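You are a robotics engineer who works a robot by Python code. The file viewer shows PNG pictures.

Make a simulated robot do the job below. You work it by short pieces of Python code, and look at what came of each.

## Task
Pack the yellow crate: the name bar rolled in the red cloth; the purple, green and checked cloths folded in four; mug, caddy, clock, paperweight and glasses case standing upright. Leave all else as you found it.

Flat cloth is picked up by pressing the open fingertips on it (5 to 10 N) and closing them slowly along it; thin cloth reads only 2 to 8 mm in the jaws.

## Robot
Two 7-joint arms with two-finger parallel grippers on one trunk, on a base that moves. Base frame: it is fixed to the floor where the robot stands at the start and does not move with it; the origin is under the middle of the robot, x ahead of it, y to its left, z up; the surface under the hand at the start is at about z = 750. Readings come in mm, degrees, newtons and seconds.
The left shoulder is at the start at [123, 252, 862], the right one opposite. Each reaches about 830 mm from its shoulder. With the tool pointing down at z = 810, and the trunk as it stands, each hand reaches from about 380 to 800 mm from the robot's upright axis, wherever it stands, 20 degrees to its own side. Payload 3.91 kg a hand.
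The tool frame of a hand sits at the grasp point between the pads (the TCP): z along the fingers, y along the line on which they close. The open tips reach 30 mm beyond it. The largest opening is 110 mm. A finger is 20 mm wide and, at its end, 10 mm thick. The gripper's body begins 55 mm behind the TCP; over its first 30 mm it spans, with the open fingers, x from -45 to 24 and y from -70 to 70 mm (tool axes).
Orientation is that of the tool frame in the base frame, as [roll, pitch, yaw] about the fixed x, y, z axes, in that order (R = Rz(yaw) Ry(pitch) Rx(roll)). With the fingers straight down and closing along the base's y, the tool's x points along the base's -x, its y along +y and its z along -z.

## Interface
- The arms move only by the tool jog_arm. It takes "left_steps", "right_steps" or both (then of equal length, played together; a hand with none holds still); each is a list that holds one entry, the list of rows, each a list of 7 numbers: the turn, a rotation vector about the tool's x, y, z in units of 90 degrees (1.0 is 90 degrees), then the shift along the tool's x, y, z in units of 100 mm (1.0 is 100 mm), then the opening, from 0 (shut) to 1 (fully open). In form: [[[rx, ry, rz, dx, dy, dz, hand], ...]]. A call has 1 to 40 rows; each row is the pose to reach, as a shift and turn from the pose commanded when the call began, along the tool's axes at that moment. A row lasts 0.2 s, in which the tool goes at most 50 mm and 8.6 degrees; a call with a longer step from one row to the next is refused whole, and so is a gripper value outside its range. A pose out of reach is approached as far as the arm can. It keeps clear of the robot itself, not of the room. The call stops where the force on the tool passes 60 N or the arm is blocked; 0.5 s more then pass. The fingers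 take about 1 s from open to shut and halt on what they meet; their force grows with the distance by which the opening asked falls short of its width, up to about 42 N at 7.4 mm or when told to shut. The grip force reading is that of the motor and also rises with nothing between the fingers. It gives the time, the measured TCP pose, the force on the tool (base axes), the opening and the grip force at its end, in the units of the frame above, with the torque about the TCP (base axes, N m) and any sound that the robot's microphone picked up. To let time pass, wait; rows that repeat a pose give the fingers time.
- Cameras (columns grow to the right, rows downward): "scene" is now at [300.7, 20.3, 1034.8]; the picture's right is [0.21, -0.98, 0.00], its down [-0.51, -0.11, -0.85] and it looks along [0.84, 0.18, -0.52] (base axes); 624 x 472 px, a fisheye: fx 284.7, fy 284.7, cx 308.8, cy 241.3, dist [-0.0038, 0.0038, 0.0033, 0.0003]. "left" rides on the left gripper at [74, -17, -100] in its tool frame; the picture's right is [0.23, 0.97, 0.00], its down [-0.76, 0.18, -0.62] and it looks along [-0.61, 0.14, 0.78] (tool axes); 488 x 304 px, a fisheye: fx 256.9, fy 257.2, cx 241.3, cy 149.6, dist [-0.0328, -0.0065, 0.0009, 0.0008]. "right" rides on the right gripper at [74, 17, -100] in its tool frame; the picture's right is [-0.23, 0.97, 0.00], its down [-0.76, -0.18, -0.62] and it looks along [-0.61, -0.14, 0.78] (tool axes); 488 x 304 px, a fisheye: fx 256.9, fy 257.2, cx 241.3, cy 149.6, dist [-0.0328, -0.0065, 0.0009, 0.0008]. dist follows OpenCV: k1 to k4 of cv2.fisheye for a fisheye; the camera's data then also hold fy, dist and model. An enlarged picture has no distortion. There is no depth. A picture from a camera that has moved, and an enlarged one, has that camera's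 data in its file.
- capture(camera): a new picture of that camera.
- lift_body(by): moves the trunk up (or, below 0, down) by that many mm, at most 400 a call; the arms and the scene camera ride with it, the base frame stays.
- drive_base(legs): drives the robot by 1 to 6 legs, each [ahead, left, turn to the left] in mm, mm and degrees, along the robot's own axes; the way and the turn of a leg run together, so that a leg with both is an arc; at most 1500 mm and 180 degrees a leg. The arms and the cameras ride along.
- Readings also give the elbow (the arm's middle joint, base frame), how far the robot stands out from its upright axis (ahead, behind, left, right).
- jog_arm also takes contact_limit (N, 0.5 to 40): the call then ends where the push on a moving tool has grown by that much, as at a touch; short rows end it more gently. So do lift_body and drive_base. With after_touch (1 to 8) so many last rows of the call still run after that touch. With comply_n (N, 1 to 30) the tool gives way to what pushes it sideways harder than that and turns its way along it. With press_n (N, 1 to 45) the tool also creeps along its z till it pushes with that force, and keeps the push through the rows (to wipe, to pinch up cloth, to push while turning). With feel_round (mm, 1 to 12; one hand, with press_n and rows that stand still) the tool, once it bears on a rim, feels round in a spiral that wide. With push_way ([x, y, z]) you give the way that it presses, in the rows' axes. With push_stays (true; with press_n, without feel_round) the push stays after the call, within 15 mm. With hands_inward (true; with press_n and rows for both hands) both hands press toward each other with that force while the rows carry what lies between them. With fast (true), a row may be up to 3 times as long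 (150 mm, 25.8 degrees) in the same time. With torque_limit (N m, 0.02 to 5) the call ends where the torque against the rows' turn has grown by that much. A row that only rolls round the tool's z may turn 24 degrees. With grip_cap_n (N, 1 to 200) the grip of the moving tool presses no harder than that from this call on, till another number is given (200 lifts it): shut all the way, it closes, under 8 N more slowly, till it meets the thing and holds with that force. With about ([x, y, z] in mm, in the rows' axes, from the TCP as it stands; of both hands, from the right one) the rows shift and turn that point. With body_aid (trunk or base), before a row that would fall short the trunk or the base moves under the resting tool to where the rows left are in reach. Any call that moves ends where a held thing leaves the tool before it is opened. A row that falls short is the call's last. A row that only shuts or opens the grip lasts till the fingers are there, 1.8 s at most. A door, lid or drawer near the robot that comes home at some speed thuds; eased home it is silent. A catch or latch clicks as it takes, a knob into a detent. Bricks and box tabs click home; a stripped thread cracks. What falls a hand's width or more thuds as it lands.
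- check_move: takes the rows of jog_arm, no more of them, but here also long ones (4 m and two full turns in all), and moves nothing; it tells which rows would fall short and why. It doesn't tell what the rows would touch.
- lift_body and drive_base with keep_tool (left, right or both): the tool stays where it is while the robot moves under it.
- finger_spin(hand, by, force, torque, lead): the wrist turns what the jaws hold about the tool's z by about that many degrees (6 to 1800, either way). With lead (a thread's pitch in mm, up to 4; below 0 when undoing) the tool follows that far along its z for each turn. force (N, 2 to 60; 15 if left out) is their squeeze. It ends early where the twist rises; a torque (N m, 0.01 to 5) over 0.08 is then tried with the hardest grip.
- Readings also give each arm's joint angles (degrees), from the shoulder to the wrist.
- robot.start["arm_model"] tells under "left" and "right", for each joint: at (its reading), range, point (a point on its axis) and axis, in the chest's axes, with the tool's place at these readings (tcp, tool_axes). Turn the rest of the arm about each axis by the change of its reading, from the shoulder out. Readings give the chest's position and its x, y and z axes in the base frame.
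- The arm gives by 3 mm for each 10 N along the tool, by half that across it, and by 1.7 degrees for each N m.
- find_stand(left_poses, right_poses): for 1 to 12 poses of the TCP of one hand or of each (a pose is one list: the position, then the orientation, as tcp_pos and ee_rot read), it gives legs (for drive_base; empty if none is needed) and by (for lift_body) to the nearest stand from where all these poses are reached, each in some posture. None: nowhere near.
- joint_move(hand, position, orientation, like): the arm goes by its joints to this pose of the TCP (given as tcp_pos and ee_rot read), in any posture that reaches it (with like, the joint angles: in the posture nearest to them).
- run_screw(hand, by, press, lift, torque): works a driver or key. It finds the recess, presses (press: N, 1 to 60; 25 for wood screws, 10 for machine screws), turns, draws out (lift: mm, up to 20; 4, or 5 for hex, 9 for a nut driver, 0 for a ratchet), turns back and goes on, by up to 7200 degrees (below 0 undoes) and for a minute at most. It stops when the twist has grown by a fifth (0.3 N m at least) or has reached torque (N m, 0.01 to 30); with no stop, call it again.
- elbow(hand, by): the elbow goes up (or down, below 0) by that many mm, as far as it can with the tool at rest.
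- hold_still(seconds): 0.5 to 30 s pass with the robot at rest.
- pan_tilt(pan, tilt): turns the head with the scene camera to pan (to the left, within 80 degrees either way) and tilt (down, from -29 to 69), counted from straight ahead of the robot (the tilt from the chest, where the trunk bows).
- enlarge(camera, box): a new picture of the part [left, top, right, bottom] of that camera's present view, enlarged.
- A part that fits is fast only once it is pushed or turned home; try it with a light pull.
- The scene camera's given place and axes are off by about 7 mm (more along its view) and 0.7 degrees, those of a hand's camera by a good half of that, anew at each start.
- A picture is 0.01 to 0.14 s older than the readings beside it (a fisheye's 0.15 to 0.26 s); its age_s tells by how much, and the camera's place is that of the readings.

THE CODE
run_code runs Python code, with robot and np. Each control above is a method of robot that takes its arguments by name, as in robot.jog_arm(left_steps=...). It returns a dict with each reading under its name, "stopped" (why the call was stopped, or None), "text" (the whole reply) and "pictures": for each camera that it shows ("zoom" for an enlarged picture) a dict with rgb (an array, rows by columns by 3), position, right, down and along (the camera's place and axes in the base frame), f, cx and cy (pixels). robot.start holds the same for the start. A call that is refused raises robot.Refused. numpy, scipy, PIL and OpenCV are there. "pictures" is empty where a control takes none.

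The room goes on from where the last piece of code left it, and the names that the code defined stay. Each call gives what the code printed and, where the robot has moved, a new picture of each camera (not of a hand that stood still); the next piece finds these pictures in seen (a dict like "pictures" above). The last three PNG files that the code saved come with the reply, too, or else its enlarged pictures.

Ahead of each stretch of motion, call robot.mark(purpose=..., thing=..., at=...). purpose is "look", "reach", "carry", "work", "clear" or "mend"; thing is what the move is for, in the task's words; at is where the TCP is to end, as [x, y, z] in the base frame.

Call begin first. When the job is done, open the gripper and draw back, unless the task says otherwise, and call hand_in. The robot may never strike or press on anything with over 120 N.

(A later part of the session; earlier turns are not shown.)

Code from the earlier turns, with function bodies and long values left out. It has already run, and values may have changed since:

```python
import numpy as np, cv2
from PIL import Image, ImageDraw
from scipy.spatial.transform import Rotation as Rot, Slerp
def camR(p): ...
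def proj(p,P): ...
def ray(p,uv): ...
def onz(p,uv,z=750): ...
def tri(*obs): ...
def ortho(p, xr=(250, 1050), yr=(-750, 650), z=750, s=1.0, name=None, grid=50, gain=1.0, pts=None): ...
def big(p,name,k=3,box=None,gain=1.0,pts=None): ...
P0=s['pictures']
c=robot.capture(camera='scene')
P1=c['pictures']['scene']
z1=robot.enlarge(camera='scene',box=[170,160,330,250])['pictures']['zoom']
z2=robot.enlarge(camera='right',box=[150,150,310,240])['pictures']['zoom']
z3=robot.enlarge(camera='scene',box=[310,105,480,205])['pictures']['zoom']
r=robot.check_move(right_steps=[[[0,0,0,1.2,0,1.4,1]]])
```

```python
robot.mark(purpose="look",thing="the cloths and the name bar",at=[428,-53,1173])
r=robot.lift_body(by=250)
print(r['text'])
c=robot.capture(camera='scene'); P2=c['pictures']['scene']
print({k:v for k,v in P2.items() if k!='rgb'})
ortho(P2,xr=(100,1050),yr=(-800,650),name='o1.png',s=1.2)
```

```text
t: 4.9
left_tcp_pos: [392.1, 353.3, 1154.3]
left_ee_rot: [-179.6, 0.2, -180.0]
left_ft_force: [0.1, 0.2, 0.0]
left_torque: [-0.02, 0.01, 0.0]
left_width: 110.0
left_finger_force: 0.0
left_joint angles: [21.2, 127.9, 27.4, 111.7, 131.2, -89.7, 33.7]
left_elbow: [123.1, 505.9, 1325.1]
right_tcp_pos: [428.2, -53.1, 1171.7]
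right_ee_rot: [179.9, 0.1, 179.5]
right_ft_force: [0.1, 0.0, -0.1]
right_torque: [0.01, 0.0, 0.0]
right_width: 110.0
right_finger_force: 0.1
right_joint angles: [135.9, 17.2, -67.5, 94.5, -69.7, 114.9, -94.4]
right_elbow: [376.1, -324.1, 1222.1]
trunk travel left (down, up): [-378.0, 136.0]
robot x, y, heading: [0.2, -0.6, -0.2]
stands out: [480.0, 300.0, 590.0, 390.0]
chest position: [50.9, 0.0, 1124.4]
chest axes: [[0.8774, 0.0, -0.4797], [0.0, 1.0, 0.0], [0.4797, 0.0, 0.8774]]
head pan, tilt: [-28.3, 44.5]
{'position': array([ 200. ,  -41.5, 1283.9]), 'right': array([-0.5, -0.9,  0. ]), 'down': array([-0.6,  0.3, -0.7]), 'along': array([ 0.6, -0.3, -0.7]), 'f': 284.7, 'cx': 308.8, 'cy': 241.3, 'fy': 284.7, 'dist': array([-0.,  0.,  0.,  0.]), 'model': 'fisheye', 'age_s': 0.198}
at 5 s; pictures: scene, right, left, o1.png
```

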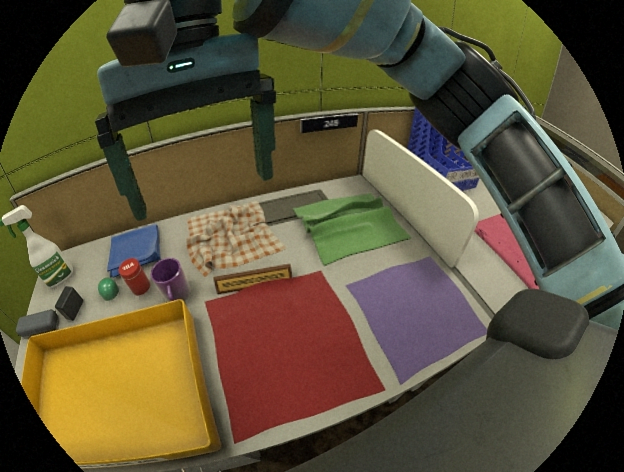

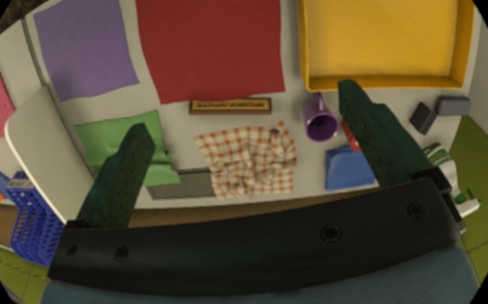

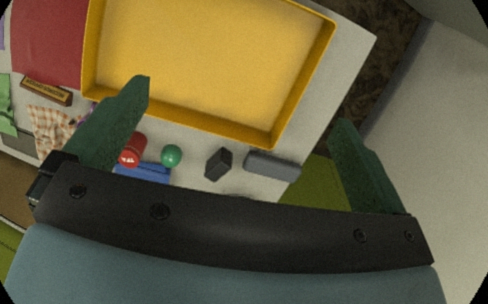

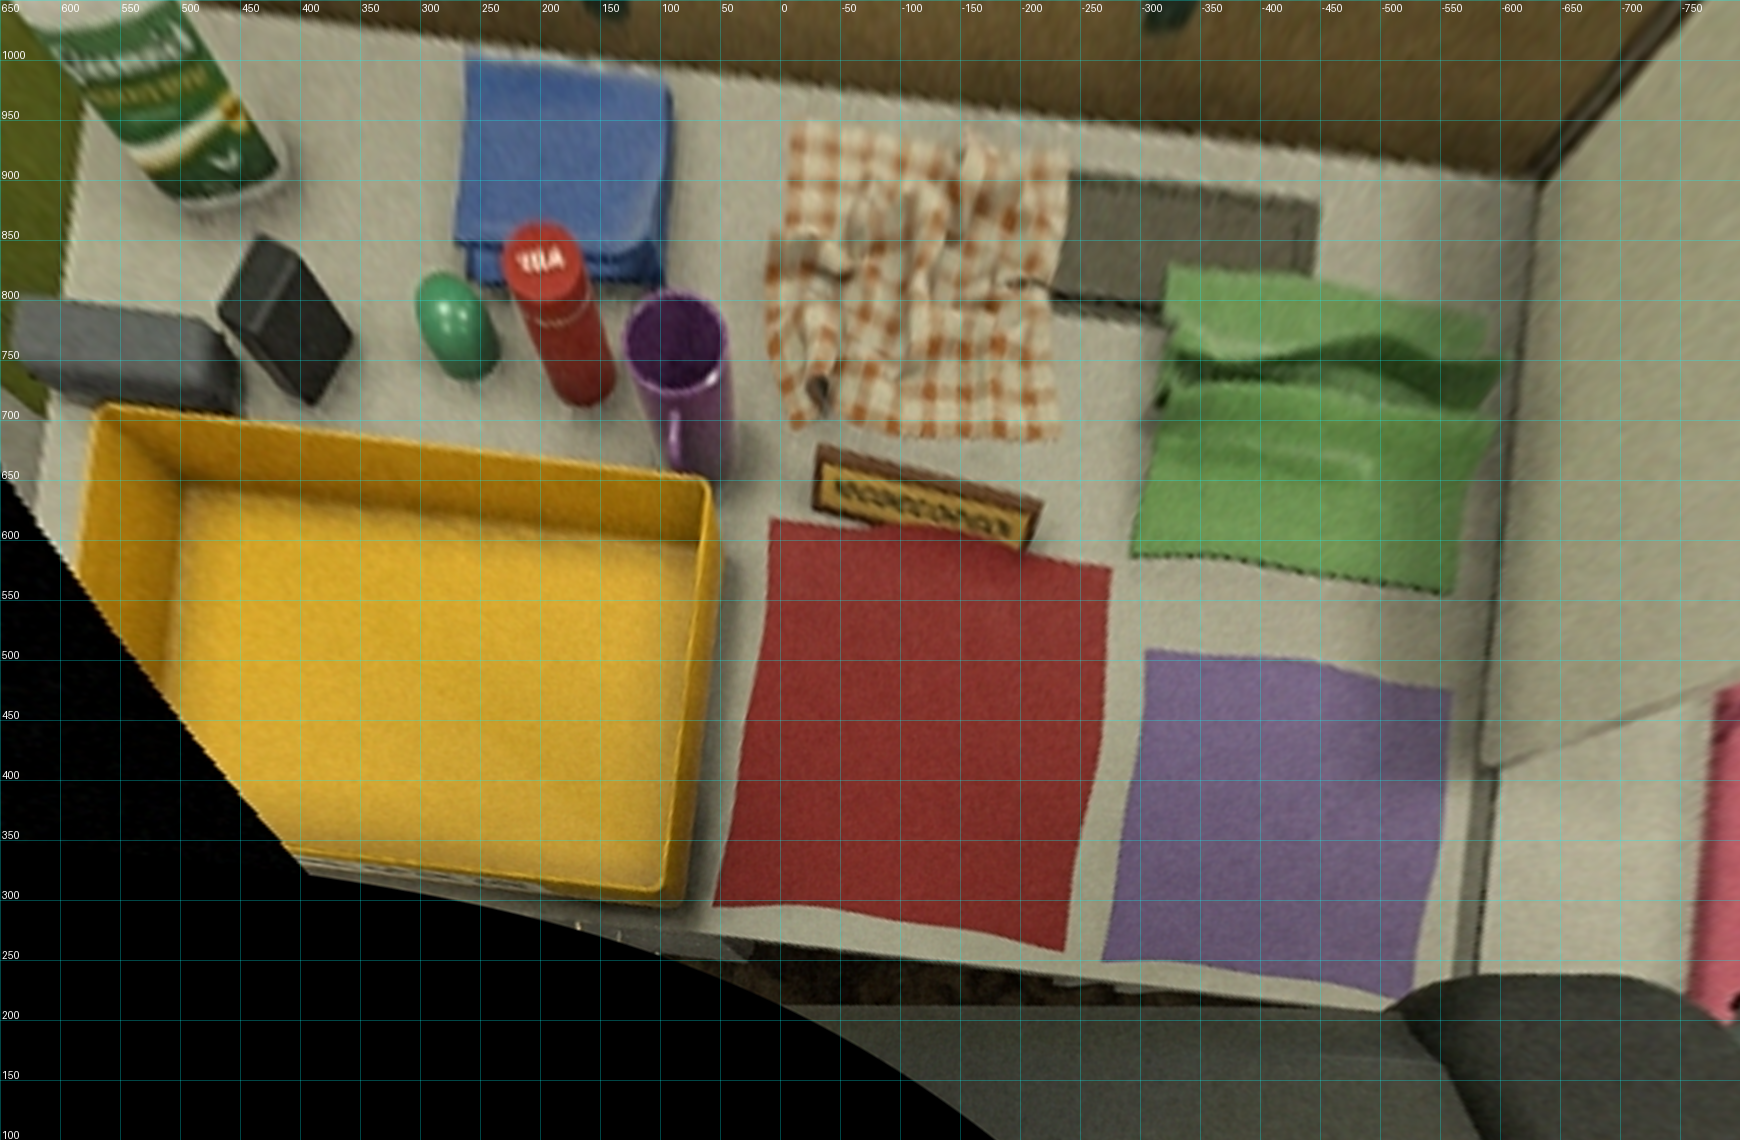

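```python
def zoom(cam,box): return robot.enlarge(camera=cam,box=[int(b) for b in box])['pictures']['zoom']
def zoomat(cam,p,X,half):
    u,v=proj(p,X); h,w=p['rgb'].shape[:2]
    u=min(max(u,half),w-half); v=min(max(v,half),h-half)
    return zoom(cam,[u-half,v-half,u+half,v+half])
R2=seen['right']; L2=seen['left']
za=zoom('scene',[10,240,200,380]); zb=zoom('left',[100,110,320,220]); zc=zoom('right',[170,70,370,210])
big(za,'a.png',k=2); big(zb,'b.png',k=2.5,gain=1.3); big(zc,'c.png',k=2.5,gain=1.3)
```

```text
at 5 s; pictures: a.png, b.png, c.png
```

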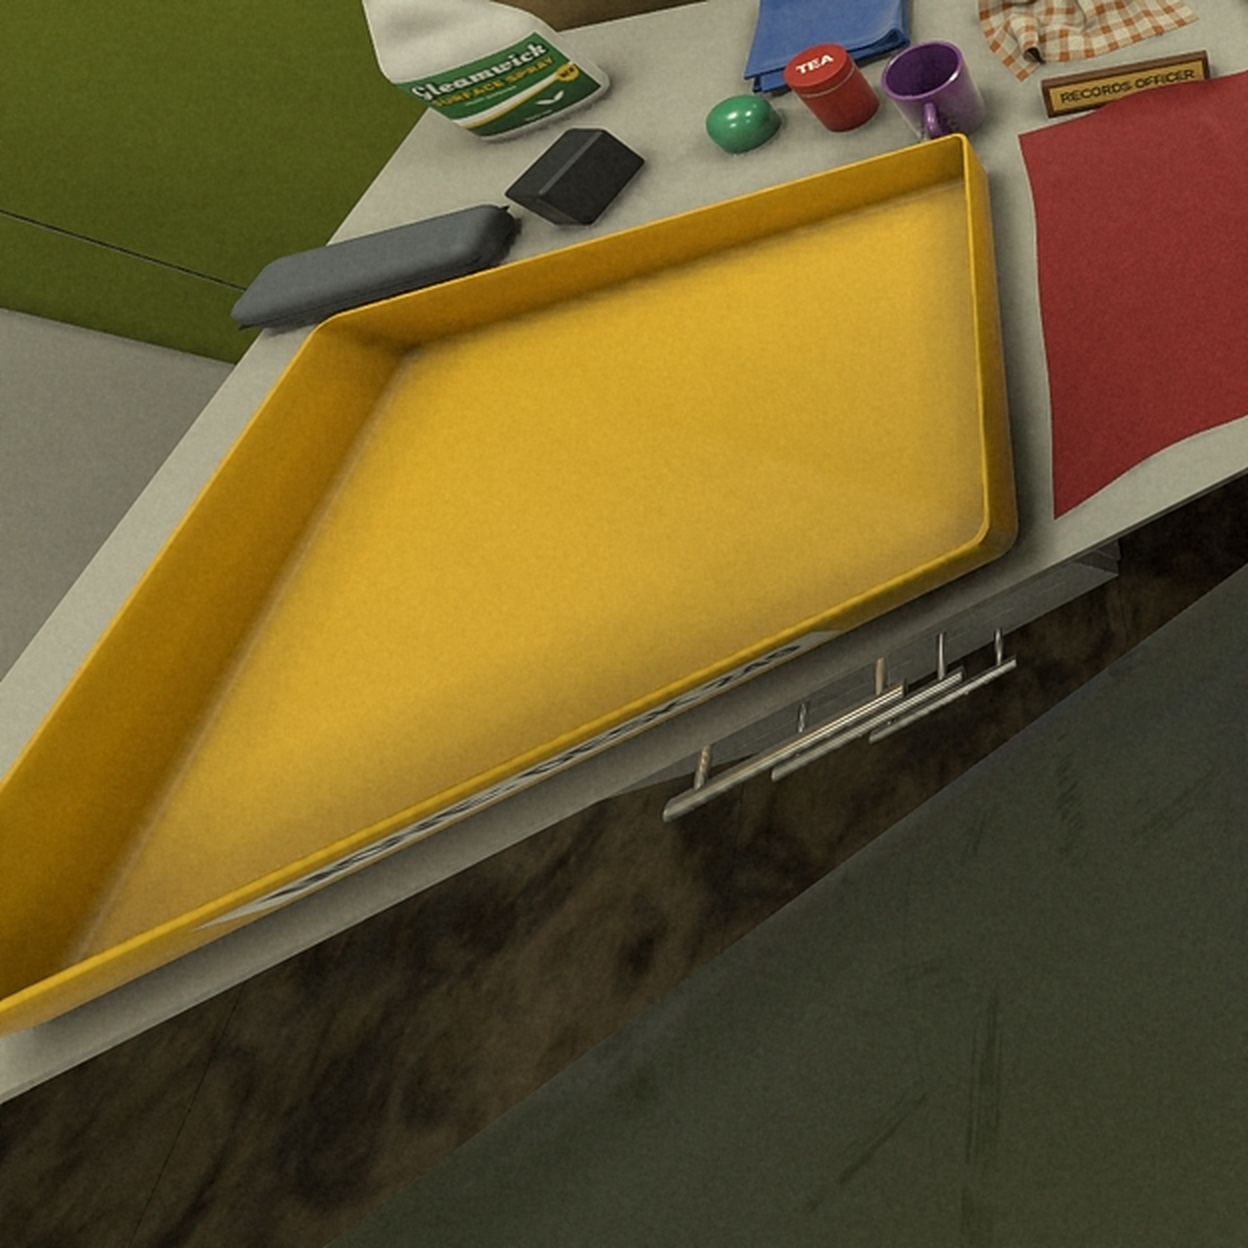

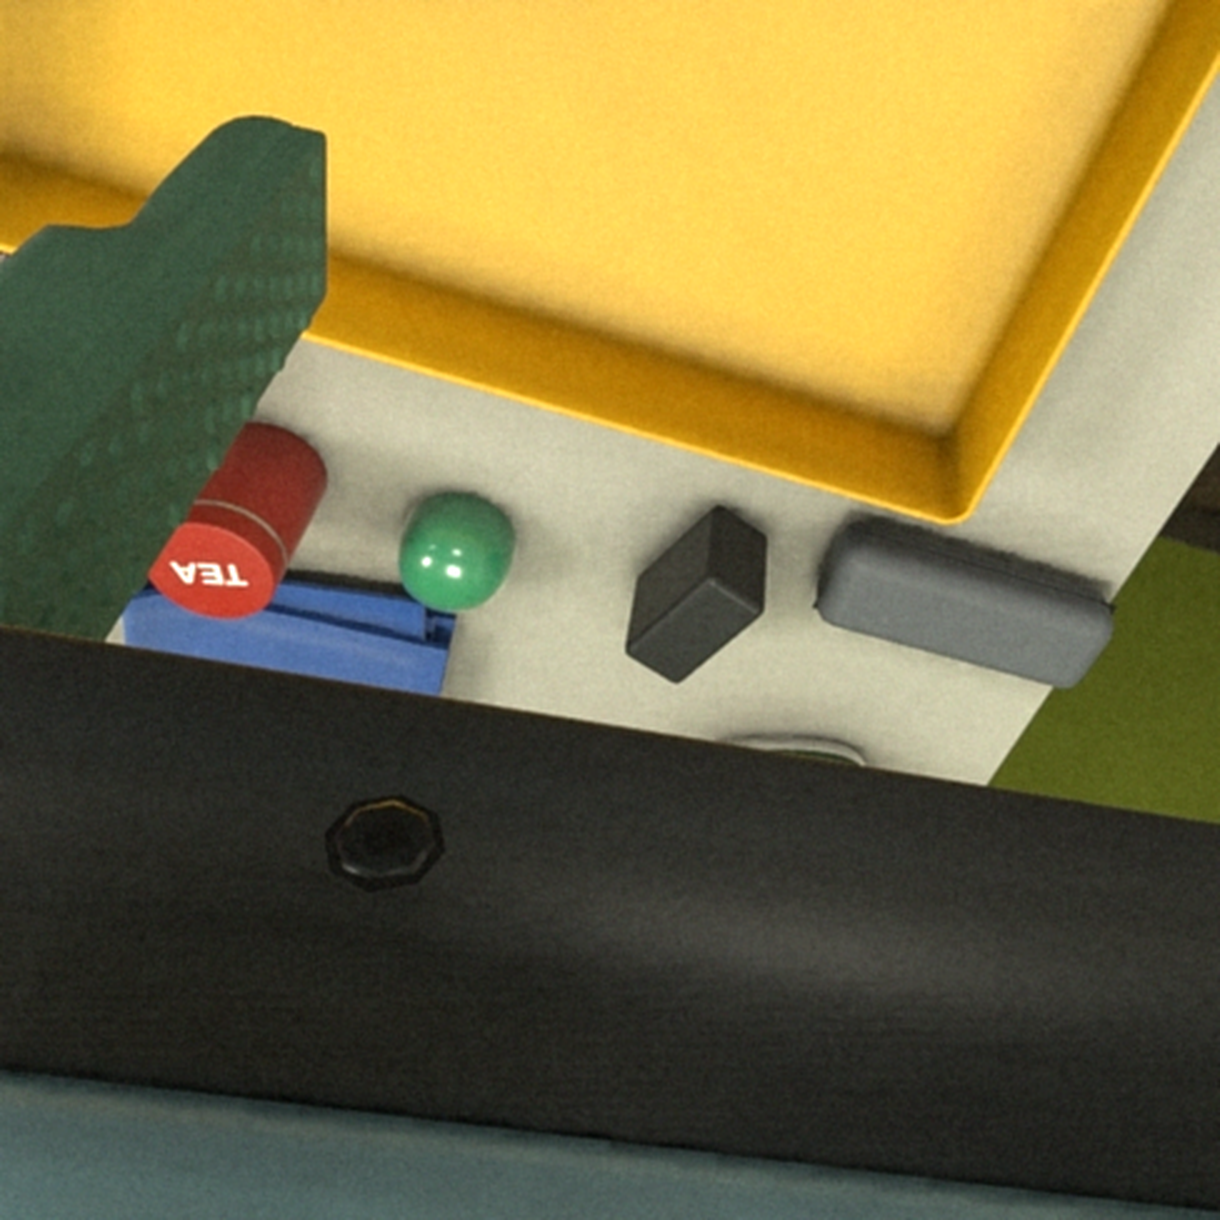

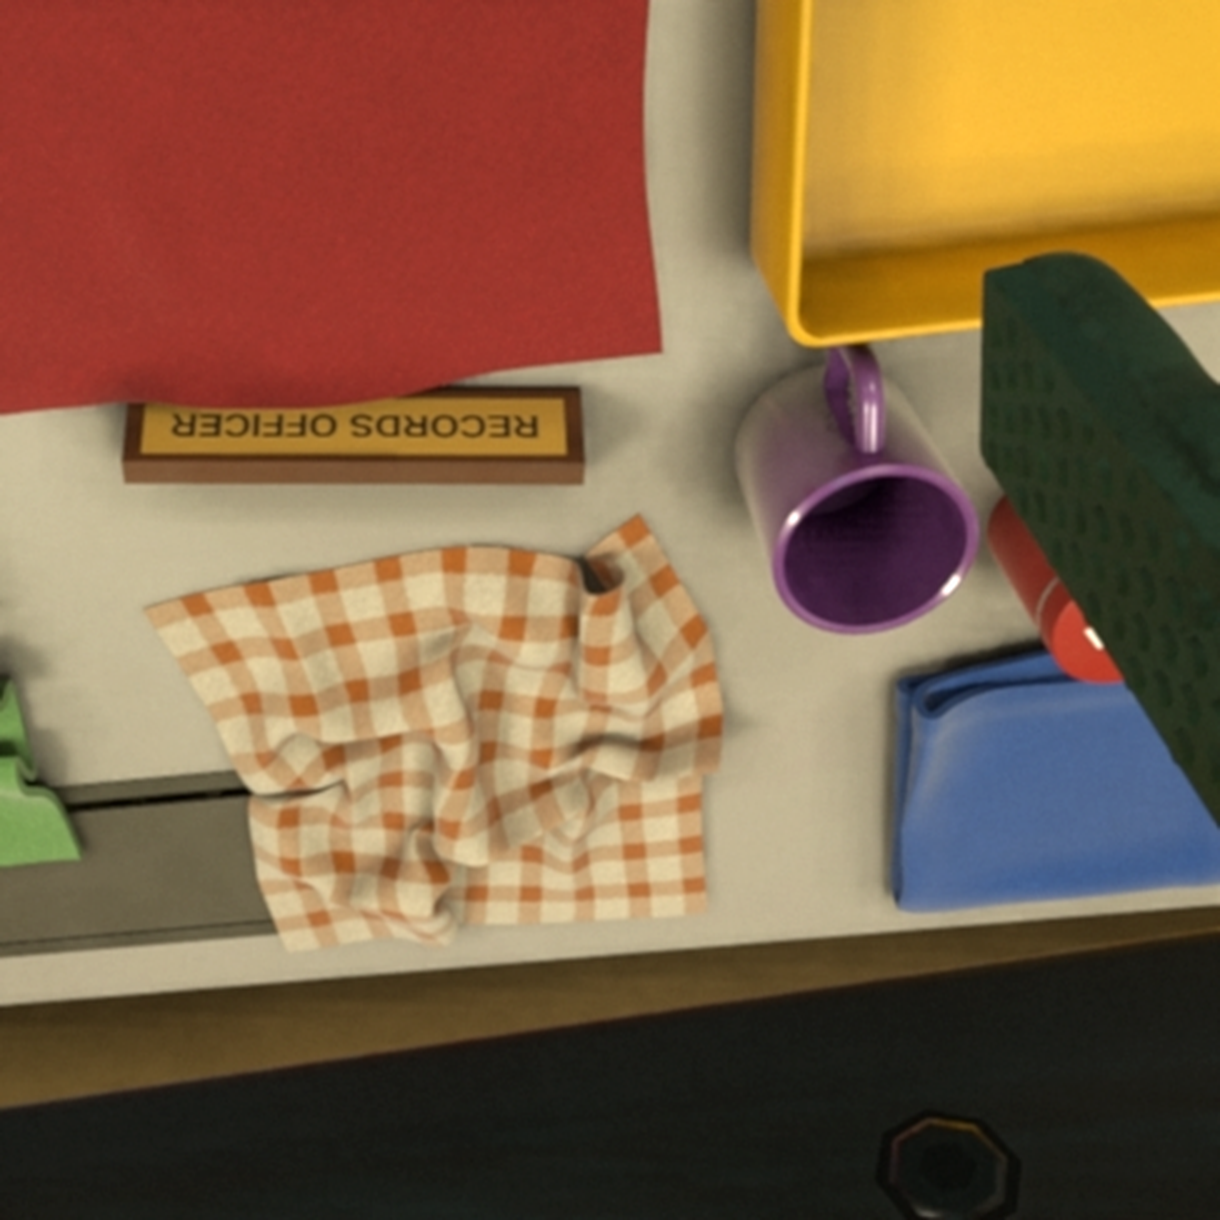

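```python
C={'r_fl':(617,9),'r_fr':(577,-276),'r_nl':(295,56),'r_nr':(257,-236),
   'p_fl':(509,-304),'p_fr':(474,-559),'p_nl':(250,-268),'p_nr':(218,-523),
   'g_nl':(586,-291),'g_nr':(554,-560),'g_fl':(828,-323),'c_nl':(692,-10),'c_nr':(683,-235),'c_fl':(950,-10)}
def corner_patch(p,xy,h=22,s=4):
    I=np.array(ortho(p,xr=(xy[0]-h,xy[0]+h),yr=(xy[1]-h,xy[1]+h),s=s,grid=0))
    return I
def findcorner(p,xy,h=22,s=4):
    I=corner_patch(p,xy,h,s)
    lab=cv2.cvtColor(cv2.GaussianBlur(I,(0,0),1.5),cv2.COLOR_RGB2LAB).reshape(-1,3).astype(np.float32); lab[:,0]*=0.5
    _,l,cen=cv2.kmeans(lab,2,None,(3,30,0.1),3,cv2.KMEANS_PP_CENTERS)
    l=l.reshape(I.shape[:2]); k=0 if (l==0).mean()<0.5 else 1
    m=(l==k).astype(np.uint8); n,lb,st,_=cv2.connectedComponentsWithStats(m); m=(lb==1+np.argmax(st[1:,4]))
    ys,xs=np.nonzero(m); c=np.array([xs.mean(),ys.mean()]); ctr=np.array([h*s,h*s]); d=np.sign(ctr-c); d=d/np.linalg.norm(d)
    pr=xs*d[0]+ys*d[1]; i=np.argsort(pr)[-4:]; u,v=xs[i].mean()+d[0],ys[i].mean()+d[1]
    J=Image.fromarray(I); D=ImageDraw.Draw(J); D.ellipse([u-2,v-2,u+2,v+2],outline=(0,255,255))
    return np.array([xy[0]+h-v/s,xy[1]+h-u/s,750.]),J
views={'P0':('scene',P0['scene']),'P1':('scene',P1),'P2':('scene',P2),'R0':('right',P0['right']),'R2':('right',R2),'L2':('left',L2)}
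obs={}; sheet=Image.new('RGB',(176*7,176*12))
for vi,(vn,(cam,p)) in enumerate(views.items()):
    for ci,(cn,xy) in enumerate(C.items()):
        u,v=proj(p,[*xy,750]); h_,w_=p['rgb'].shape[:2]
        if not(8<u<w_-8 and 8<v<h_-8): continue
        q=p
        if vn in('P2','R2','L2'): q=zoomat(cam,p,[*xy,750],40)
        try: X,J=findcorner(q,xy)
        except Exception as e: continue
        ImageDraw.Draw(J).text((2,2),f"{vn} {cn}\n{X[0]:.1f} {X[1]:.1f}",fill=(255,255,0))
        obs[(vn,cn)]=X; sheet.paste(J,(176*(ci%7),176*(vi*2+ci//7)))
sheet.crop((0,0,176*7,176*6)).save('a.png'); sheet.crop((0,176*6,176*7,176*12)).save('b.png')
```

```text
at 5 s; pictures: a.png, b.png
```

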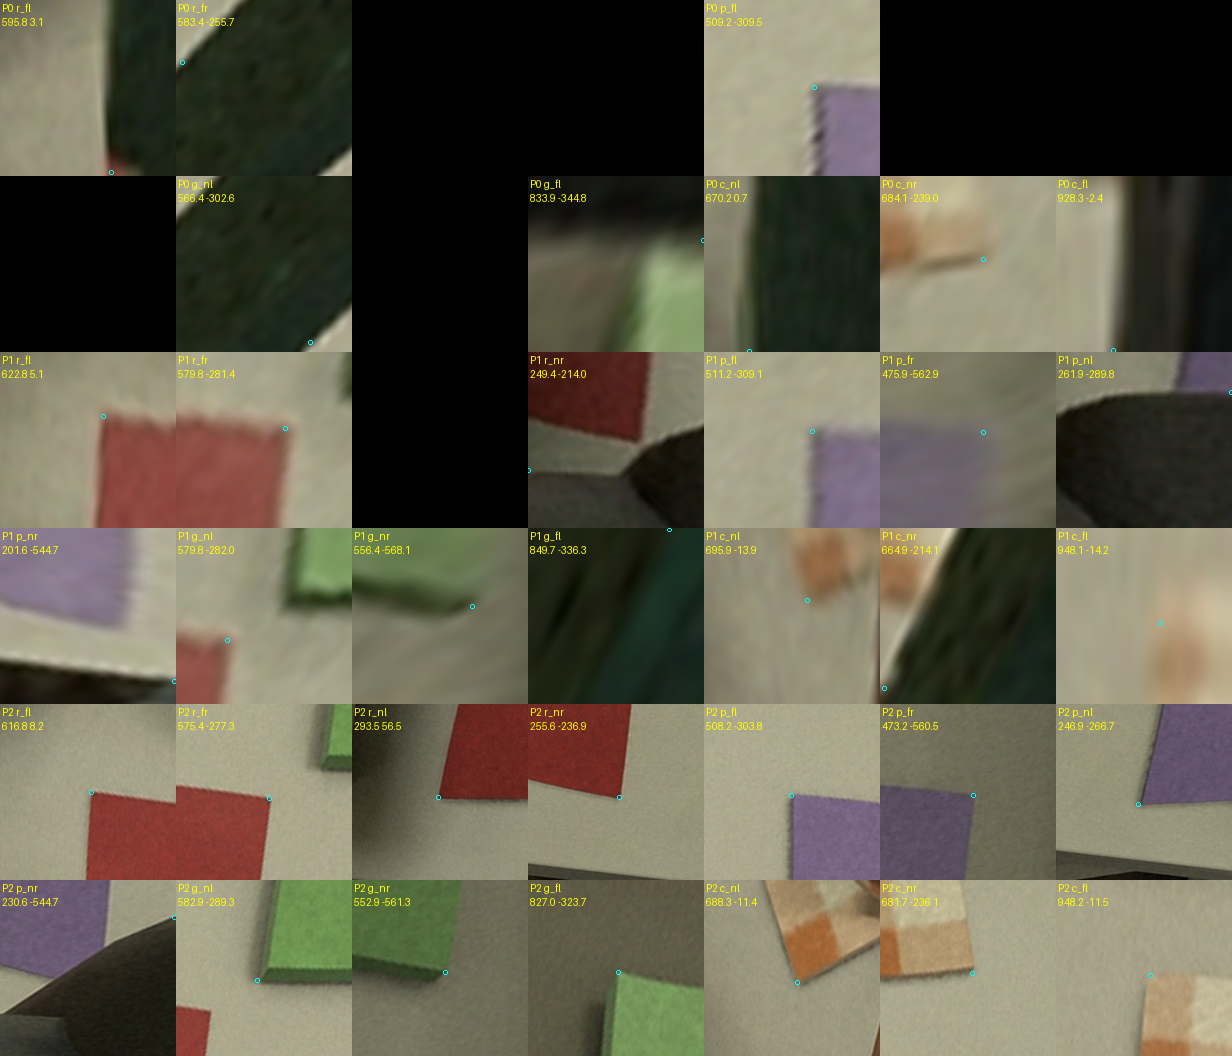

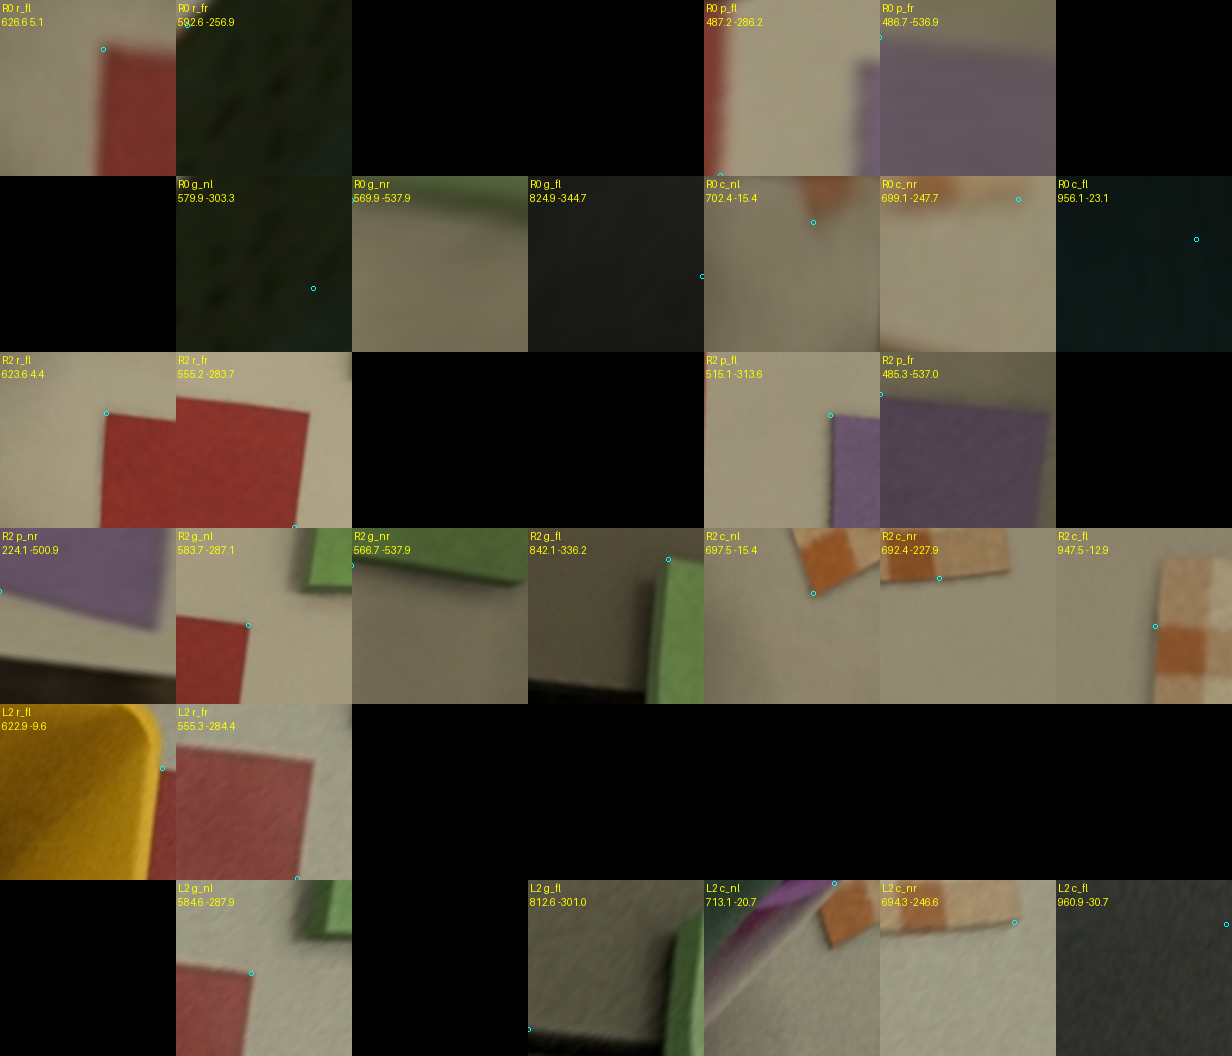

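```python
from scipy.optimize import least_squares
O={'R2':{'r_fl':(623.6,4.4),'r_fr':(583.7,-287.1),'p_fl':(515.1,-313.6),'p_fr':(480.8,-579.3),'p_nr':(214.5,-540.3),'c_nl':(697.5,-15.4),'c_nr':(694.3,-245.5),'c_fl':(964.8,-14.8),'g_fl':(842.1,-336.2)},
'L2':{'r_fr':(584.6,-287.9),'c_nl':(697,-19.8),'c_nr':(694.3,-246.6)},
'P2':{'r_fl':(616.8,8.2),'r_fr':(575.4,-277.3),'p_fl':(508.2,-303.8),'p_fr':(473.2,-560.5),'c_nl':(688.3,-11.4),'c_nr':(681.7,-236.1),'c_fl':(948.2,-11.5),'g_fl':(827,-323.7),'r_nr':(255.6,-236.9)},
'P1':{'r_fl':(622,5.1),'r_fr':(579.8,-281.4),'p_fl':(511.2,-309.1),'p_fr':(475.9,-564),'p_nr':(214.5,-533.5),'r_nr':(256.2,-242.3),'c_nl':(695.9,-13.9)},
'P0':{'p_fl':(509.2,-309.5),'c_nr':(684.1,-239)},
'R0':{'r_fl':(629,6),'c_nl':(702.4,-15.4),'c_nr':(699.1,-247.7),'p_fl':(515.5,-320)}}
dz={'g_fl':6,'c_nl':3,'c_nr':3,'c_fl':2}
names=sorted({n for v in O.values() for n in v})
RAYS=[]
for vn,d in O.items():
    cam,p=views[vn]
    for n,xy in d.items():
        v=np.array([*xy,750.])-p['position']; RAYS.append((vn,cam,p,n,camR(p)@v/np.linalg.norm(v)))
ci={'scene':0,'right':1,'left':2}; vl=list(O)
def resid(x):
    res=[]; zt=x[18]; Pp=x[19:19+2*len(names)].reshape(-1,2); dv=x[19+2*len(names):].reshape(-1,3)
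    for vn,cam,p,n,dc in RAYS:
        e=x[ci[cam]*6:ci[cam]*6+6]; R=camR(p).T
        pos=p['position']+R@e[:3]+dv[vl.index(vn)]; d=R@Rot.from_rotvec(np.radians(e[3:])).apply(dc)
        X=np.array([*Pp[names.index(n)],zt+dz.get(n,1.5)])-pos
        res+=list(np.cross(d,X)/np.linalg.norm(X)/(0.0015 if vn[1]=='2' else 0.003))
    res+=list(x[0:6]/[4,4,7,.5,.5,.5])+list(x[6:12]/[2.5,2.5,4,.3,.3,.3])+list(x[12:18]/[2.5,2.5,4,.3,.3,.3])+[(zt-750)/3]
    for i,vn in enumerate(vl): res+=list(dv[i]/(0.7 if vn[0]=='P' else 2))
    return np.array(res)
x0=np.r_[np.zeros(18),750,np.array([C[n] for n in names],float).ravel(),np.zeros(3*len(vl))]
sol=least_squares(resid,x0); x=sol.x
np.set_printoptions(precision=2)
print(sol.cost,x[:18].reshape(3,6),x[18]); print(dict(zip(names,x[19:19+2*len(names)].reshape(-1,2).round(1).tolist()))); print(x[19+2*len(names):].reshape(-1,3))
np.set_printoptions(precision=1)
```

```text
7.166077230890675 [[ 0.06  0.58 -0.16  0.62  0.13 -0.27]
 [-0.28 -1.31  4.31  0.17  0.06 -0.03]
 [-0.23 -0.65 -0.27  0.09 -0.05  0.08]] 753.4186670890967
{'c_fl': [950.8, -15.0], 'c_nl': [689.0, -15.8], 'c_nr': [685.7, -239.6], 'g_fl': [827.6, -326.5], 'p_fl': [511.5, -308.4], 'p_fr': [478.5, -567.5], 'p_nr': [217.3, -531.2], 'r_fl': [618.4, 3.7], 'r_fr': [579.1, -281.7], 'r_nr': [258.7, -241.0]}
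[[-0.49 -0.07 -0.72]
 [-0.32 -0.23 -0.2 ]
 [-0.01 -0.16  0.33]
 [-0.03  0.3  -0.45]
 [ 0.08 -0.09  0.13]
 [ 0.47 -0.11 -0.64]]
at 5 s; pictures: none, as the robot has not moved
```

```python
CAL={'scene':x[0:6].copy(),'right':x[6:12].copy(),'left':x[12:18].copy()}
lib2=r'''
from scipy.optimize import least_squares
ZT=753.
def fix(p,cam,base=None):
    # apply the mounting correction; base: the un-enlarged picture of the same moment
    if p.get('fixed'): return p
    b=base if base is not None else p
    Rb=np.array(b.get('R0',camR(b))).T; e=CAL[cam]
    dR=Rb@Rot.from_rotvec(np.radians(e[3:])).as_matrix()@Rb.T
    q=dict(p); q['R0']=camR(p); q['pos0']=np.array(p['position']); q['position']=p['position']+Rb@e[:3]
    for k in('right','down','along'): q[k]=dR@p[k]
    q['fixed']=True; q['cam']=cam; return q
def cap(cam='scene'): return fix(robot.capture(camera=cam)['pictures'][cam],cam)
def zm(p,X,half):
    u,v=proj(p,X); h,w=p['rgb'].shape[:2]
    u=min(max(u,half),w-half); v=min(max(v,half),h-half)
    z=robot.enlarge(camera=p['cam'],box=[int(u-half),int(v-half),int(u+half),int(v+half)])['pictures']['zoom']
    return fix(z,p['cam'],p)
def top(p,xr,yr,name,z=None,s=2.5,gain=1.15,grid=20,pts=None):
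    z=ZT if z is None else z
    cs=np.array([[a,b,z] for a in xr for b in yr]); uv=proj(p,cs); h,w=p['rgb'].shape[:2]
    lo=np.maximum(uv.min(0)-6,0); hi=np.minimum(uv.max(0)+6,[w,h])
    q=fix(robot.enlarge(camera=p['cam'],box=[int(lo[0]),int(lo[1]),int(hi[0]),int(hi[1])])['pictures']['zoom'],p['cam'],p)
    ortho(q,xr=xr,yr=yr,z=z,s=s,name=name,grid=grid,gain=gain,pts=pts); return q
def eul(e): return Rot.from_euler('xyz',e,degrees=True)
def ori(yaw=0,lean=0,toward=0):
    # fingers down, closing along base y turned by yaw; then the wrist leans by `lean` toward compass direction `toward` (0=+x, 90=+y)
    R=Rot.from_euler('z',yaw,degrees=True)*eul([180,0,180])
    t=np.radians(toward); ax=np.array([-np.sin(t),np.cos(t),0])
    return Rot.from_rotvec(ax*np.radians(lean))*R
def tcp_for_tip(tip,R,d=30): return np.array(tip,float)-R.apply([0,0,d])
S={}
def upd(r):
    for k,v in r.items():
        if k not in('pictures','text'): S[k]=v
    S['text']=r.get('text'); return r
def pose(h): return np.array(S[h+'_tcp_pos'],float),eul(S[h+'_ee_rot'])
GR={'left':110.,'right':110.}
CMD={}
def start_pose(h): return CMD[h] if CMD.get(h) is not None else pose(h)
def brief():
    for h in('left','right'):
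        print(h,S[h+'_tcp_pos'],S[h+'_ee_rot'],'F',S[h+'_ft_force'],'w',S[h+'_width'],'gf',S[h+'_finger_force'],'q',np.round(S[h+'_joint angles']).astype(int).tolist())
    ex=[l for l in (S['text'] or '').split('\n') if not l.startswith(('left_','right_','t:','trunk','robot x','stands','chest','head'))]
    print('t',S['t'],'stopped',S['stopped'],ex)
def rows_of(h,path):
    p0,R0=start_pose(h); out=[]
    for p,R,w in path:
        out.append([*((R0.inv()*R).as_rotvec()/(np.pi/2)),*(R0.inv().apply(np.array(p)-p0)/100),min(1,max(0,w/110.))])
    return [[float(v) for v in r] for r in out]
def dense(h,wps,blend=0.35,n=60):
    # polyline through waypoints (pos,R,width), corners rounded
    p0,R0=start_pose(h); P=[np.array(p0,float)]; Rs=[R0]; W=[GR[h]]
    for w in wps:
        P.append(np.array(w[0],float)); Rs.append(w[1] if len(w)>1 and w[1] is not None else Rs[-1]); W.append(w[2] if len(w)>2 and w[2] is not None else W[-1])
    k=len(P)-1; t=np.linspace(0,k,k*n+1)
    Pd=np.stack([np.interp(t,range(k+1),[p[i] for p in P]) for i in range(3)],1)
    Q=Slerp(range(k+1),Rot.concatenate(Rs))(t).as_quat(); Wd=np.interp(t,range(k+1),W)
    for i in range(1,len(Q)):
        if Q[i]@Q[i-1]<0: Q[i]*=-1
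    m=int(blend*n)
    if m>0 and k>1:
        def sm(A):
            pad=np.concatenate([2*A[0]-A[m:0:-1],A,2*A[-1]-A[-2:-m-2:-1]]); ker=np.hanning(2*m+3)[1:-1]; ker/=ker.sum()
            return np.stack([np.convolve(pad[:,j],ker,'valid') for j in range(A.shape[1])],1)
        Pd=sm(Pd); Q=sm(Q)
    return t/k,Pd,Rot.from_quat(Q),Wd
def plan(left=None,right=None,v=40,a=7.5,blend=0.35,ease=True,hold=0):
    D={h:dense(h,w,blend) for h,w in(('left',left),('right',right)) if w is not None}
    T=np.linspace(0,1,601); cost=np.zeros(600)
    F={}
    for h,(t,P,R,W) in D.items():
        Pi=np.stack([np.interp(T,t,P[:,i]) for i in range(3)],1); Ri=Slerp(t,R)(np.clip(T,t[0],t[-1])); Wi=np.interp(T,t,W); F[h]=(Pi,Ri,Wi)
        cost=np.maximum(cost,np.maximum.reduce([np.linalg.norm(np.diff(Pi,axis=0),axis=1)/v,np.degrees((Ri[:-1].inv()*Ri[1:]).magnitude())/a,abs(np.diff(Wi))/25]))
    c=np.r_[0,np.cumsum(cost+1e-9)]; N=max(1,int(np.ceil(c[-1]+(1.2 if ease else 0))))
    st=np.ones(N)
    if ease and N>=3: st[0]=0.5; st[-1]=0.35
    s=np.cumsum(st)/st.sum()*c[-1]; Ti=np.clip(np.interp(s,c,T),0,1); Ti[-1]=1
    out={}
    for h,(Pi,Ri,Wi) in F.items():
        R=Slerp(T,Ri)(Ti); out[h]=[(np.array([np.interp(t,T,Pi[:,i]) for i in range(3)]),R[j],float(np.interp(t,T,Wi))) for j,t in enumerate(Ti)]
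        out[h]+=[out[h][-1]]*hold
    return out
def chk(paths):
    n=len(next(iter(paths.values()))); idx=list(range(n)) if n<=40 else list(np.round(np.linspace(0,n-1,40)).astype(int))
    return robot.check_move(**{h+'_steps':[rows_of(h,[p[i] for i in idx])] for h,p in paths.items()})['text']
def run(paths,quiet=False,**kw):
    n=len(next(iter(paths.values()))); r=None
    for i in range(0,n,40):
        r=upd(robot.jog_arm(**{h+'_steps':[rows_of(h,p[i:i+40])] for h,p in paths.items()},**kw))
        for h,p in paths.items():
            last=p[i:i+40][-1]; GR[h]=last[2]
            CMD[h]=None
            if not r['stopped'] and 'press_n' not in kw and 'comply_n' not in kw and np.linalg.norm(pose(h)[0]-last[0])<6 and 'short' not in r['text']: CMD[h]=(np.array(last[0]),last[1])
        if r['stopped']: break
    if not quiet: brief()
    return r
def go(left=None,right=None,v=40,a=7.5,blend=0.35,hold=0,check=True,quiet=False,**kw):
    P=plan(left,right,v,a,blend,hold=hold)
    if check:
        t=chk(P)
        if 'short' in t: raise RuntimeError(t)
    return run(P,quiet=quiet,**kw)
AM=robot.start['arm_model']
def fk(h,q,chest=None):
    m=AM[h]; R=np.eye(3); t=np.zeros(3); pts=[]
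    for ax,pt,a0,a in zip(m['axis'],m['point'],m['at'],q):
        ax=np.array(ax)/np.linalg.norm(ax); pt=np.array(pt); pts.append(R@pt+t)
        Rj=cv2.Rodrigues(ax*np.radians(a-a0))[0]; t=R@(pt-Rj@pt)+t; R=R@Rj
    cp,ca=chest if chest is not None else (np.array(S['chest position']),np.array(S['chest axes']).T)
    return ca@(R@np.array(m['tcp'])+t)+cp, ca@R@np.array(m['tool_axes']).T, [ca@p+cp for p in pts]
def ik(h,p,R,q0=None,chest=None,margin=3,w=0.02):
    q0=np.array(S[h+'_joint angles'] if q0 is None else q0,float); rg=np.array(AM[h]['range']); Rm=R.as_matrix()
    def f(q):
        a,b,_=fk(h,q,chest); return np.r_[a-p,cv2.Rodrigues(b@Rm.T)[0].ravel()*200,(q-q0)*w]
    s=least_squares(f,np.clip(q0,rg[:,0]+margin+.1,rg[:,1]-margin-.1),bounds=(rg[:,0]+margin,rg[:,1]-margin),max_nfev=60)
    return s.x,np.linalg.norm(s.fun[:6])
'''
open('lib2.py','w').write(lib2); exec(lib2)
upd(r)
print(fk('right',S['right_joint angles'])[0],S['right_tcp_pos'],fk('left',S['left_joint angles'])[0],S['left_tcp_pos'])
print(np.array(fk('right',S['right_joint angles'])[2]))
for h,sg in(('right',-1),('left',1)):
  for yaw in (0,-sg*90,sg*90):
    print(h,'yaw',yaw)
    for y in (sg*450,sg*250,0,-sg*200):
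        print(y,[ (x_,int(ik(h,np.array([x_,y,783.]),ori(yaw))[1])) for x_ in (250,300,400,500,550,600,650,700)])
```

```text
[ 427.9  -52.9 1171.8] [428.2, -53.1, 1171.7] [ 391.8  353.4 1155.2] [392.1, 353.3, 1154.3]
[[  68.4 -182.  1114.8]
 [  68.4 -252.  1114.8]
 [ 159.5 -281.5 1143. ]
 [ 376.6 -323.9 1222.4]
 [ 411.6 -241.9 1273.4]
 [ 427.3  -53.3 1361.8]
 [ 427.5  -53.2 1306.8]]
right yaw 0
-450 [(250, 0), (300, 0), (400, 0), (500, 0), (550, 0), (600, 0), (650, 18), (700, 43)]
-250 [(250, 32), (300, 0), (400, 0), (500, 0), (550, 0), (600, 0), (650, 0), (700, 4)]
0 [(250, 0), (300, 0), (400, 0), (500, 0), (550, 0), (600, 0), (650, 4), (700, 38)]
200 [(250, 6), (300, 2), (400, 4), (500, 26), (550, 44), (600, 65), (650, 89), (700, 116)]
right yaw 90
-450 [(250, 122), (300, 122), (400, 127), (500, 134), (550, 138), (600, 144), (650, 150), (700, 158)]
-250 [(250, 35), (300, 13), (400, 39), (500, 69), (550, 84), (600, 99), (650, 115), (700, 131)]
0 [(250, 0), (300, 0), (400, 7), (500, 46), (550, 65), (600, 84), (650, 104), (700, 124)]
200 [(250, 6), (300, 2), (400, 28), (500, 69), (550, 90), (600, 111), (650, 134), (700, 158)]
right yaw -90
-450 [(250, 0), (300, 0), (400, 0), (500, 0), (550, 0), (600, 0), (650, 0), (700, 25)]
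-250 [(250, 32), (300, 0), (400, 0), (500, 0), (550, 0), (600, 0), (650, 0), (700, 3)]
0 [(250, 0), (300, 0), (400, 0), (500, 0), (550, 0), (600, 0), (650, 4), (700, 38)]
200 [(250, 6), (300, 2), (400, 4), (500, 26), (550, 43), (600, 65), (650, 89), (700, 116)]
left yaw 0
450 [(250, 0), (300, 0), (400, 0), (500, 0), (550, 0), (600, 0), (650, 9), (700, 44)]
250 [(250, 32), (300, 0), (400, 0), (500, 0), (550, 0), (600, 13), (650, 42), (700, 74)]
0 [(250, 111), (300, 104), (400, 104), (500, 120), (550, 135), (600, 152), (650, 174), (700, 198)]
-200 [(250, 268), (300, 262), (400, 262), (500, 275), (550, 286), (600, 300), (650, 317), (700, 336)]
left yaw -90
450 [(250, 0), (300, 0), (400, 0), (500, 0), (550, 0), (600, 0), (650, 9), (700, 44)]
250 [(250, 32), (300, 0), (400, 0), (500, 0), (550, 0), (600, 13), (650, 43), (700, 74)]
0 [(250, 111), (300, 104), (400, 104), (500, 120), (550, 135), (600, 153), (650, 174), (700, 198)]
-200 [(250, 268), (300, 262), (400, 262), (500, 275), (550, 286), (600, 300), (650, 317), (700, 336)]
left yaw 90
450 [(250, 0), (300, 0), (400, 0), (500, 0), (550, 0), (600, 0), (650, 9), (700, 44)]
250 [(250, 34), (300, 12), (400, 0), (500, 0), (550, 0), (600, 13), (650, 42), (700, 74)]
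0 [(250, 130), (300, 117), (400, 107), (500, 120), (550, 135), (600, 152), (650, 174), (700, 198)]
-200 [(250, 274), (300, 267), (400, 264), (500, 275), (550, 286), (600, 300), (650, 317), (700, 336)]
at 5 s; pictures: none, as the robot has not moved
```

```python
lib3=r'''
DY=-6.5; RD=Rot.from_euler('z',DY,degrees=True); RDm=RD.as_matrix()
def toB(p): return RD.apply(np.array(p,float))
def toD(p): return RD.inv().apply(np.array(p,float))
def pose(h): return toD(S[h+'_tcp_pos']),RD.inv()*eul(S[h+'_ee_rot'])
def fix(p,cam,base=None):
    if p.get('fixed'): return p
    b=base if base is not None else p
    Rb=np.array(b.get('R0',camR(b))).T; e=CAL[cam]
    dR=Rb@Rot.from_rotvec(np.radians(e[3:])).as_matrix()@Rb.T
    q=dict(p); q['R0']=camR(p); q['pos0']=np.array(p['position']); q['position']=toD(p['position']+Rb@e[:3])
    for k in('right','down','along'): q[k]=toD(dR@p[k])
    q['fixed']=True; q['cam']=cam; return q
def chest_now(): return toD(S['chest position']),RDm.T@np.array(S['chest axes']).T
_fk=fk
def fk(h,q,chest=None): return _fk(h,q,chest if chest is not None else chest_now())
def chest_at(u,v,hd,lift):
    pit=43.27+(28.67-43.27)*lift/250; xx=108.5+(50.9-108.5)*lift/250
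    Rz=Rot.from_euler('z',hd,degrees=True)
    return Rz.apply([xx,0,875.4+lift])+[u,v,0],(Rz*Rot.from_euler('y',pit,degrees=True)).as_matrix()
def mark(purpose,thing,at): robot.mark(purpose=purpose,thing=thing,at=[float(round(a,1)) for a in toB(at)])
def base_pose(p,R): return [float(a) for a in toB(p)],[float(a) for a in (RD*R).as_euler('xyz',degrees=True)]
def stand():
    a=S['robot x, y, heading']; return np.r_[toD([a[0],a[1],0])[:2],a[2]-DY]
def brief():
    for h in('left','right'):
        p,R=pose(h)
        print(h,'tcp',p.round(1),'tip',(p+R.apply([0,0,30])).round(1),'rpy',R.as_euler('xyz',degrees=True).round(1),'F',S[h+'_ft_force'],'w',S[h+'_width'],'gf',S[h+'_finger_force'],'q',np.round(S[h+'_joint angles']).astype(int).tolist())
    ex=[l for l in (S['text'] or '').split('\n') if not l.startswith(('left_','right_','t:','trunk','robot x','stands','chest','head'))]
    print('t',S['t'],'stand',stand().round(1),'chest z',S['chest position'][2],'stopped',S['stopped'],ex)
'''
open('lib3.py','w').write(lib3); exec(lib3)
seeds={'right':[[90,30,-50,80,-60,80,0]],'left':[[90,30,50,80,-120,-80,0]]}
def best(h,p,R,ch):
    o=[ik(h,np.array(p,float),R,q0=q,chest=ch,w=0.01) for q in seeds[h]]; return min(o,key=lambda a:a[1])
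T=[('left',(295,40)),('left',(600,40)),('right',(295,-170)),('right',(600,-170)),('left',(295,-270)),('left',(530,-270)),('right',(295,-480)),('right',(530,-480)),('left',(630,-255)),('right',(630,-470)),('left',(705,50)),('right',(725,-140)),('left',(400,400))]
for st in [(-30,-170,0),(-30,-220,0),(-20,-150,-10)]:
  for lift in (120,180,250):
    ch=chest_at(*st,lift); print(st,lift,[int(best(h,[*p,783],ori(-90),ch)[1]) for h,p in T])
ch=chest_at(-30,-200,0,180)
for h,p in T: q,e=best(h,[*p,783],ori(-90),ch); print(h,p,q.round(0),round(e,1),fk(h,q,ch)[2][3].round(0))
P2f=fix(P2,'scene'); ortho(P2f,xr=(200,1000),yr=(-650,720),z=ZT,s=1.3,name='o1.png')
```

```text
(-30, -170, 0) 120 [107, 146, 0, 0, 350, 424, 25, 0, 312, 0, 162, 53, 13]
(-30, -170, 0) 180 [102, 138, 0, 0, 351, 326, 9, 0, 280, 0, 155, 64, 17]
(-30, -170, 0) 250 [105, 129, 0, 0, 353, 103, 0, 0, 244, 0, 148, 84, 21]
(-30, -220, 0) 120 [75, 125, 0, 0, 308, 398, 31, 0, 286, 0, 149, 68, 15]
(-30, -220, 0) 180 [65, 117, 0, 0, 308, 296, 14, 0, 270, 0, 144, 80, 20]
(-30, -220, 0) 250 [68, 111, 0, 8, 312, 275, 0, 0, 59, 0, 141, 99, 26]
(-20, -150, -10) 120 [113, 114, 0, 0, 320, 412, 0, 0, 277, 0, 137, 77, 0]
(-20, -150, -10) 180 [87, 107, 0, 0, 320, 292, 0, 0, 264, 0, 132, 88, 0]
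(-20, -150, -10) 250 [78, 101, 0, 14, 324, 274, 0, 0, 243, 1, 128, 106, 0]
left (295, 40) [157. -20. 144. 141. -87. -55. 165.] 79.9 [ 332.  -45. 1203.]
left (600, 40) [145. -20. 144.  99. -75. -49. 169.] 125.4 [ 357.  -45. 1144.]
right (295, -170) [ 103.    8.  -87.  119. -107.   99.   19.] 0.0 [ 368. -467.  932.]
right (600, -170) [114.  -7. -87.  42. -99.  86. -41.] 0.0 [ 377. -382.  997.]
left (295, -270) [145. -20. 144. 141. -85. -91. 157.] 325.5 [ 359.  -45. 1141.]
left (530, -270) [126. -20. 144.  70. -73. -78. 169.] 308.5 [ 373.  -45. 1040.]
right (295, -480) [  78.   69.  -59.  141. -105.   95.  -23.] 13.4 [ 167. -754.  956.]
right (530, -480) [ 102.   47.  -73.   94. -104.   93.  -46.] 0.0 [ 290. -674.  965.]
left (630, -255) [121. -20. 144.  52. -63. -58. 169.] 280.1 [ 371.  -45. 1009.]
right (630, -470) [ 110.   31.  -79.   62. -101.   89.  -60.] 0.0 [ 349. -597.  986.]
left (705, 50) [140. -20. 144.  83. -66. -36. 169.] 148.0 [ 366.  -45. 1114.]
right (725, -140) [116. -20. -91.  11. -94.  70. -59.] 73.9 [ 355. -312. 1008.]
left (400, 400) [127.   4. 107.  94. -90. -72. 169.] 19.0 [ 384.  102. 1062.]
at 5 s; pictures: o1.png
```

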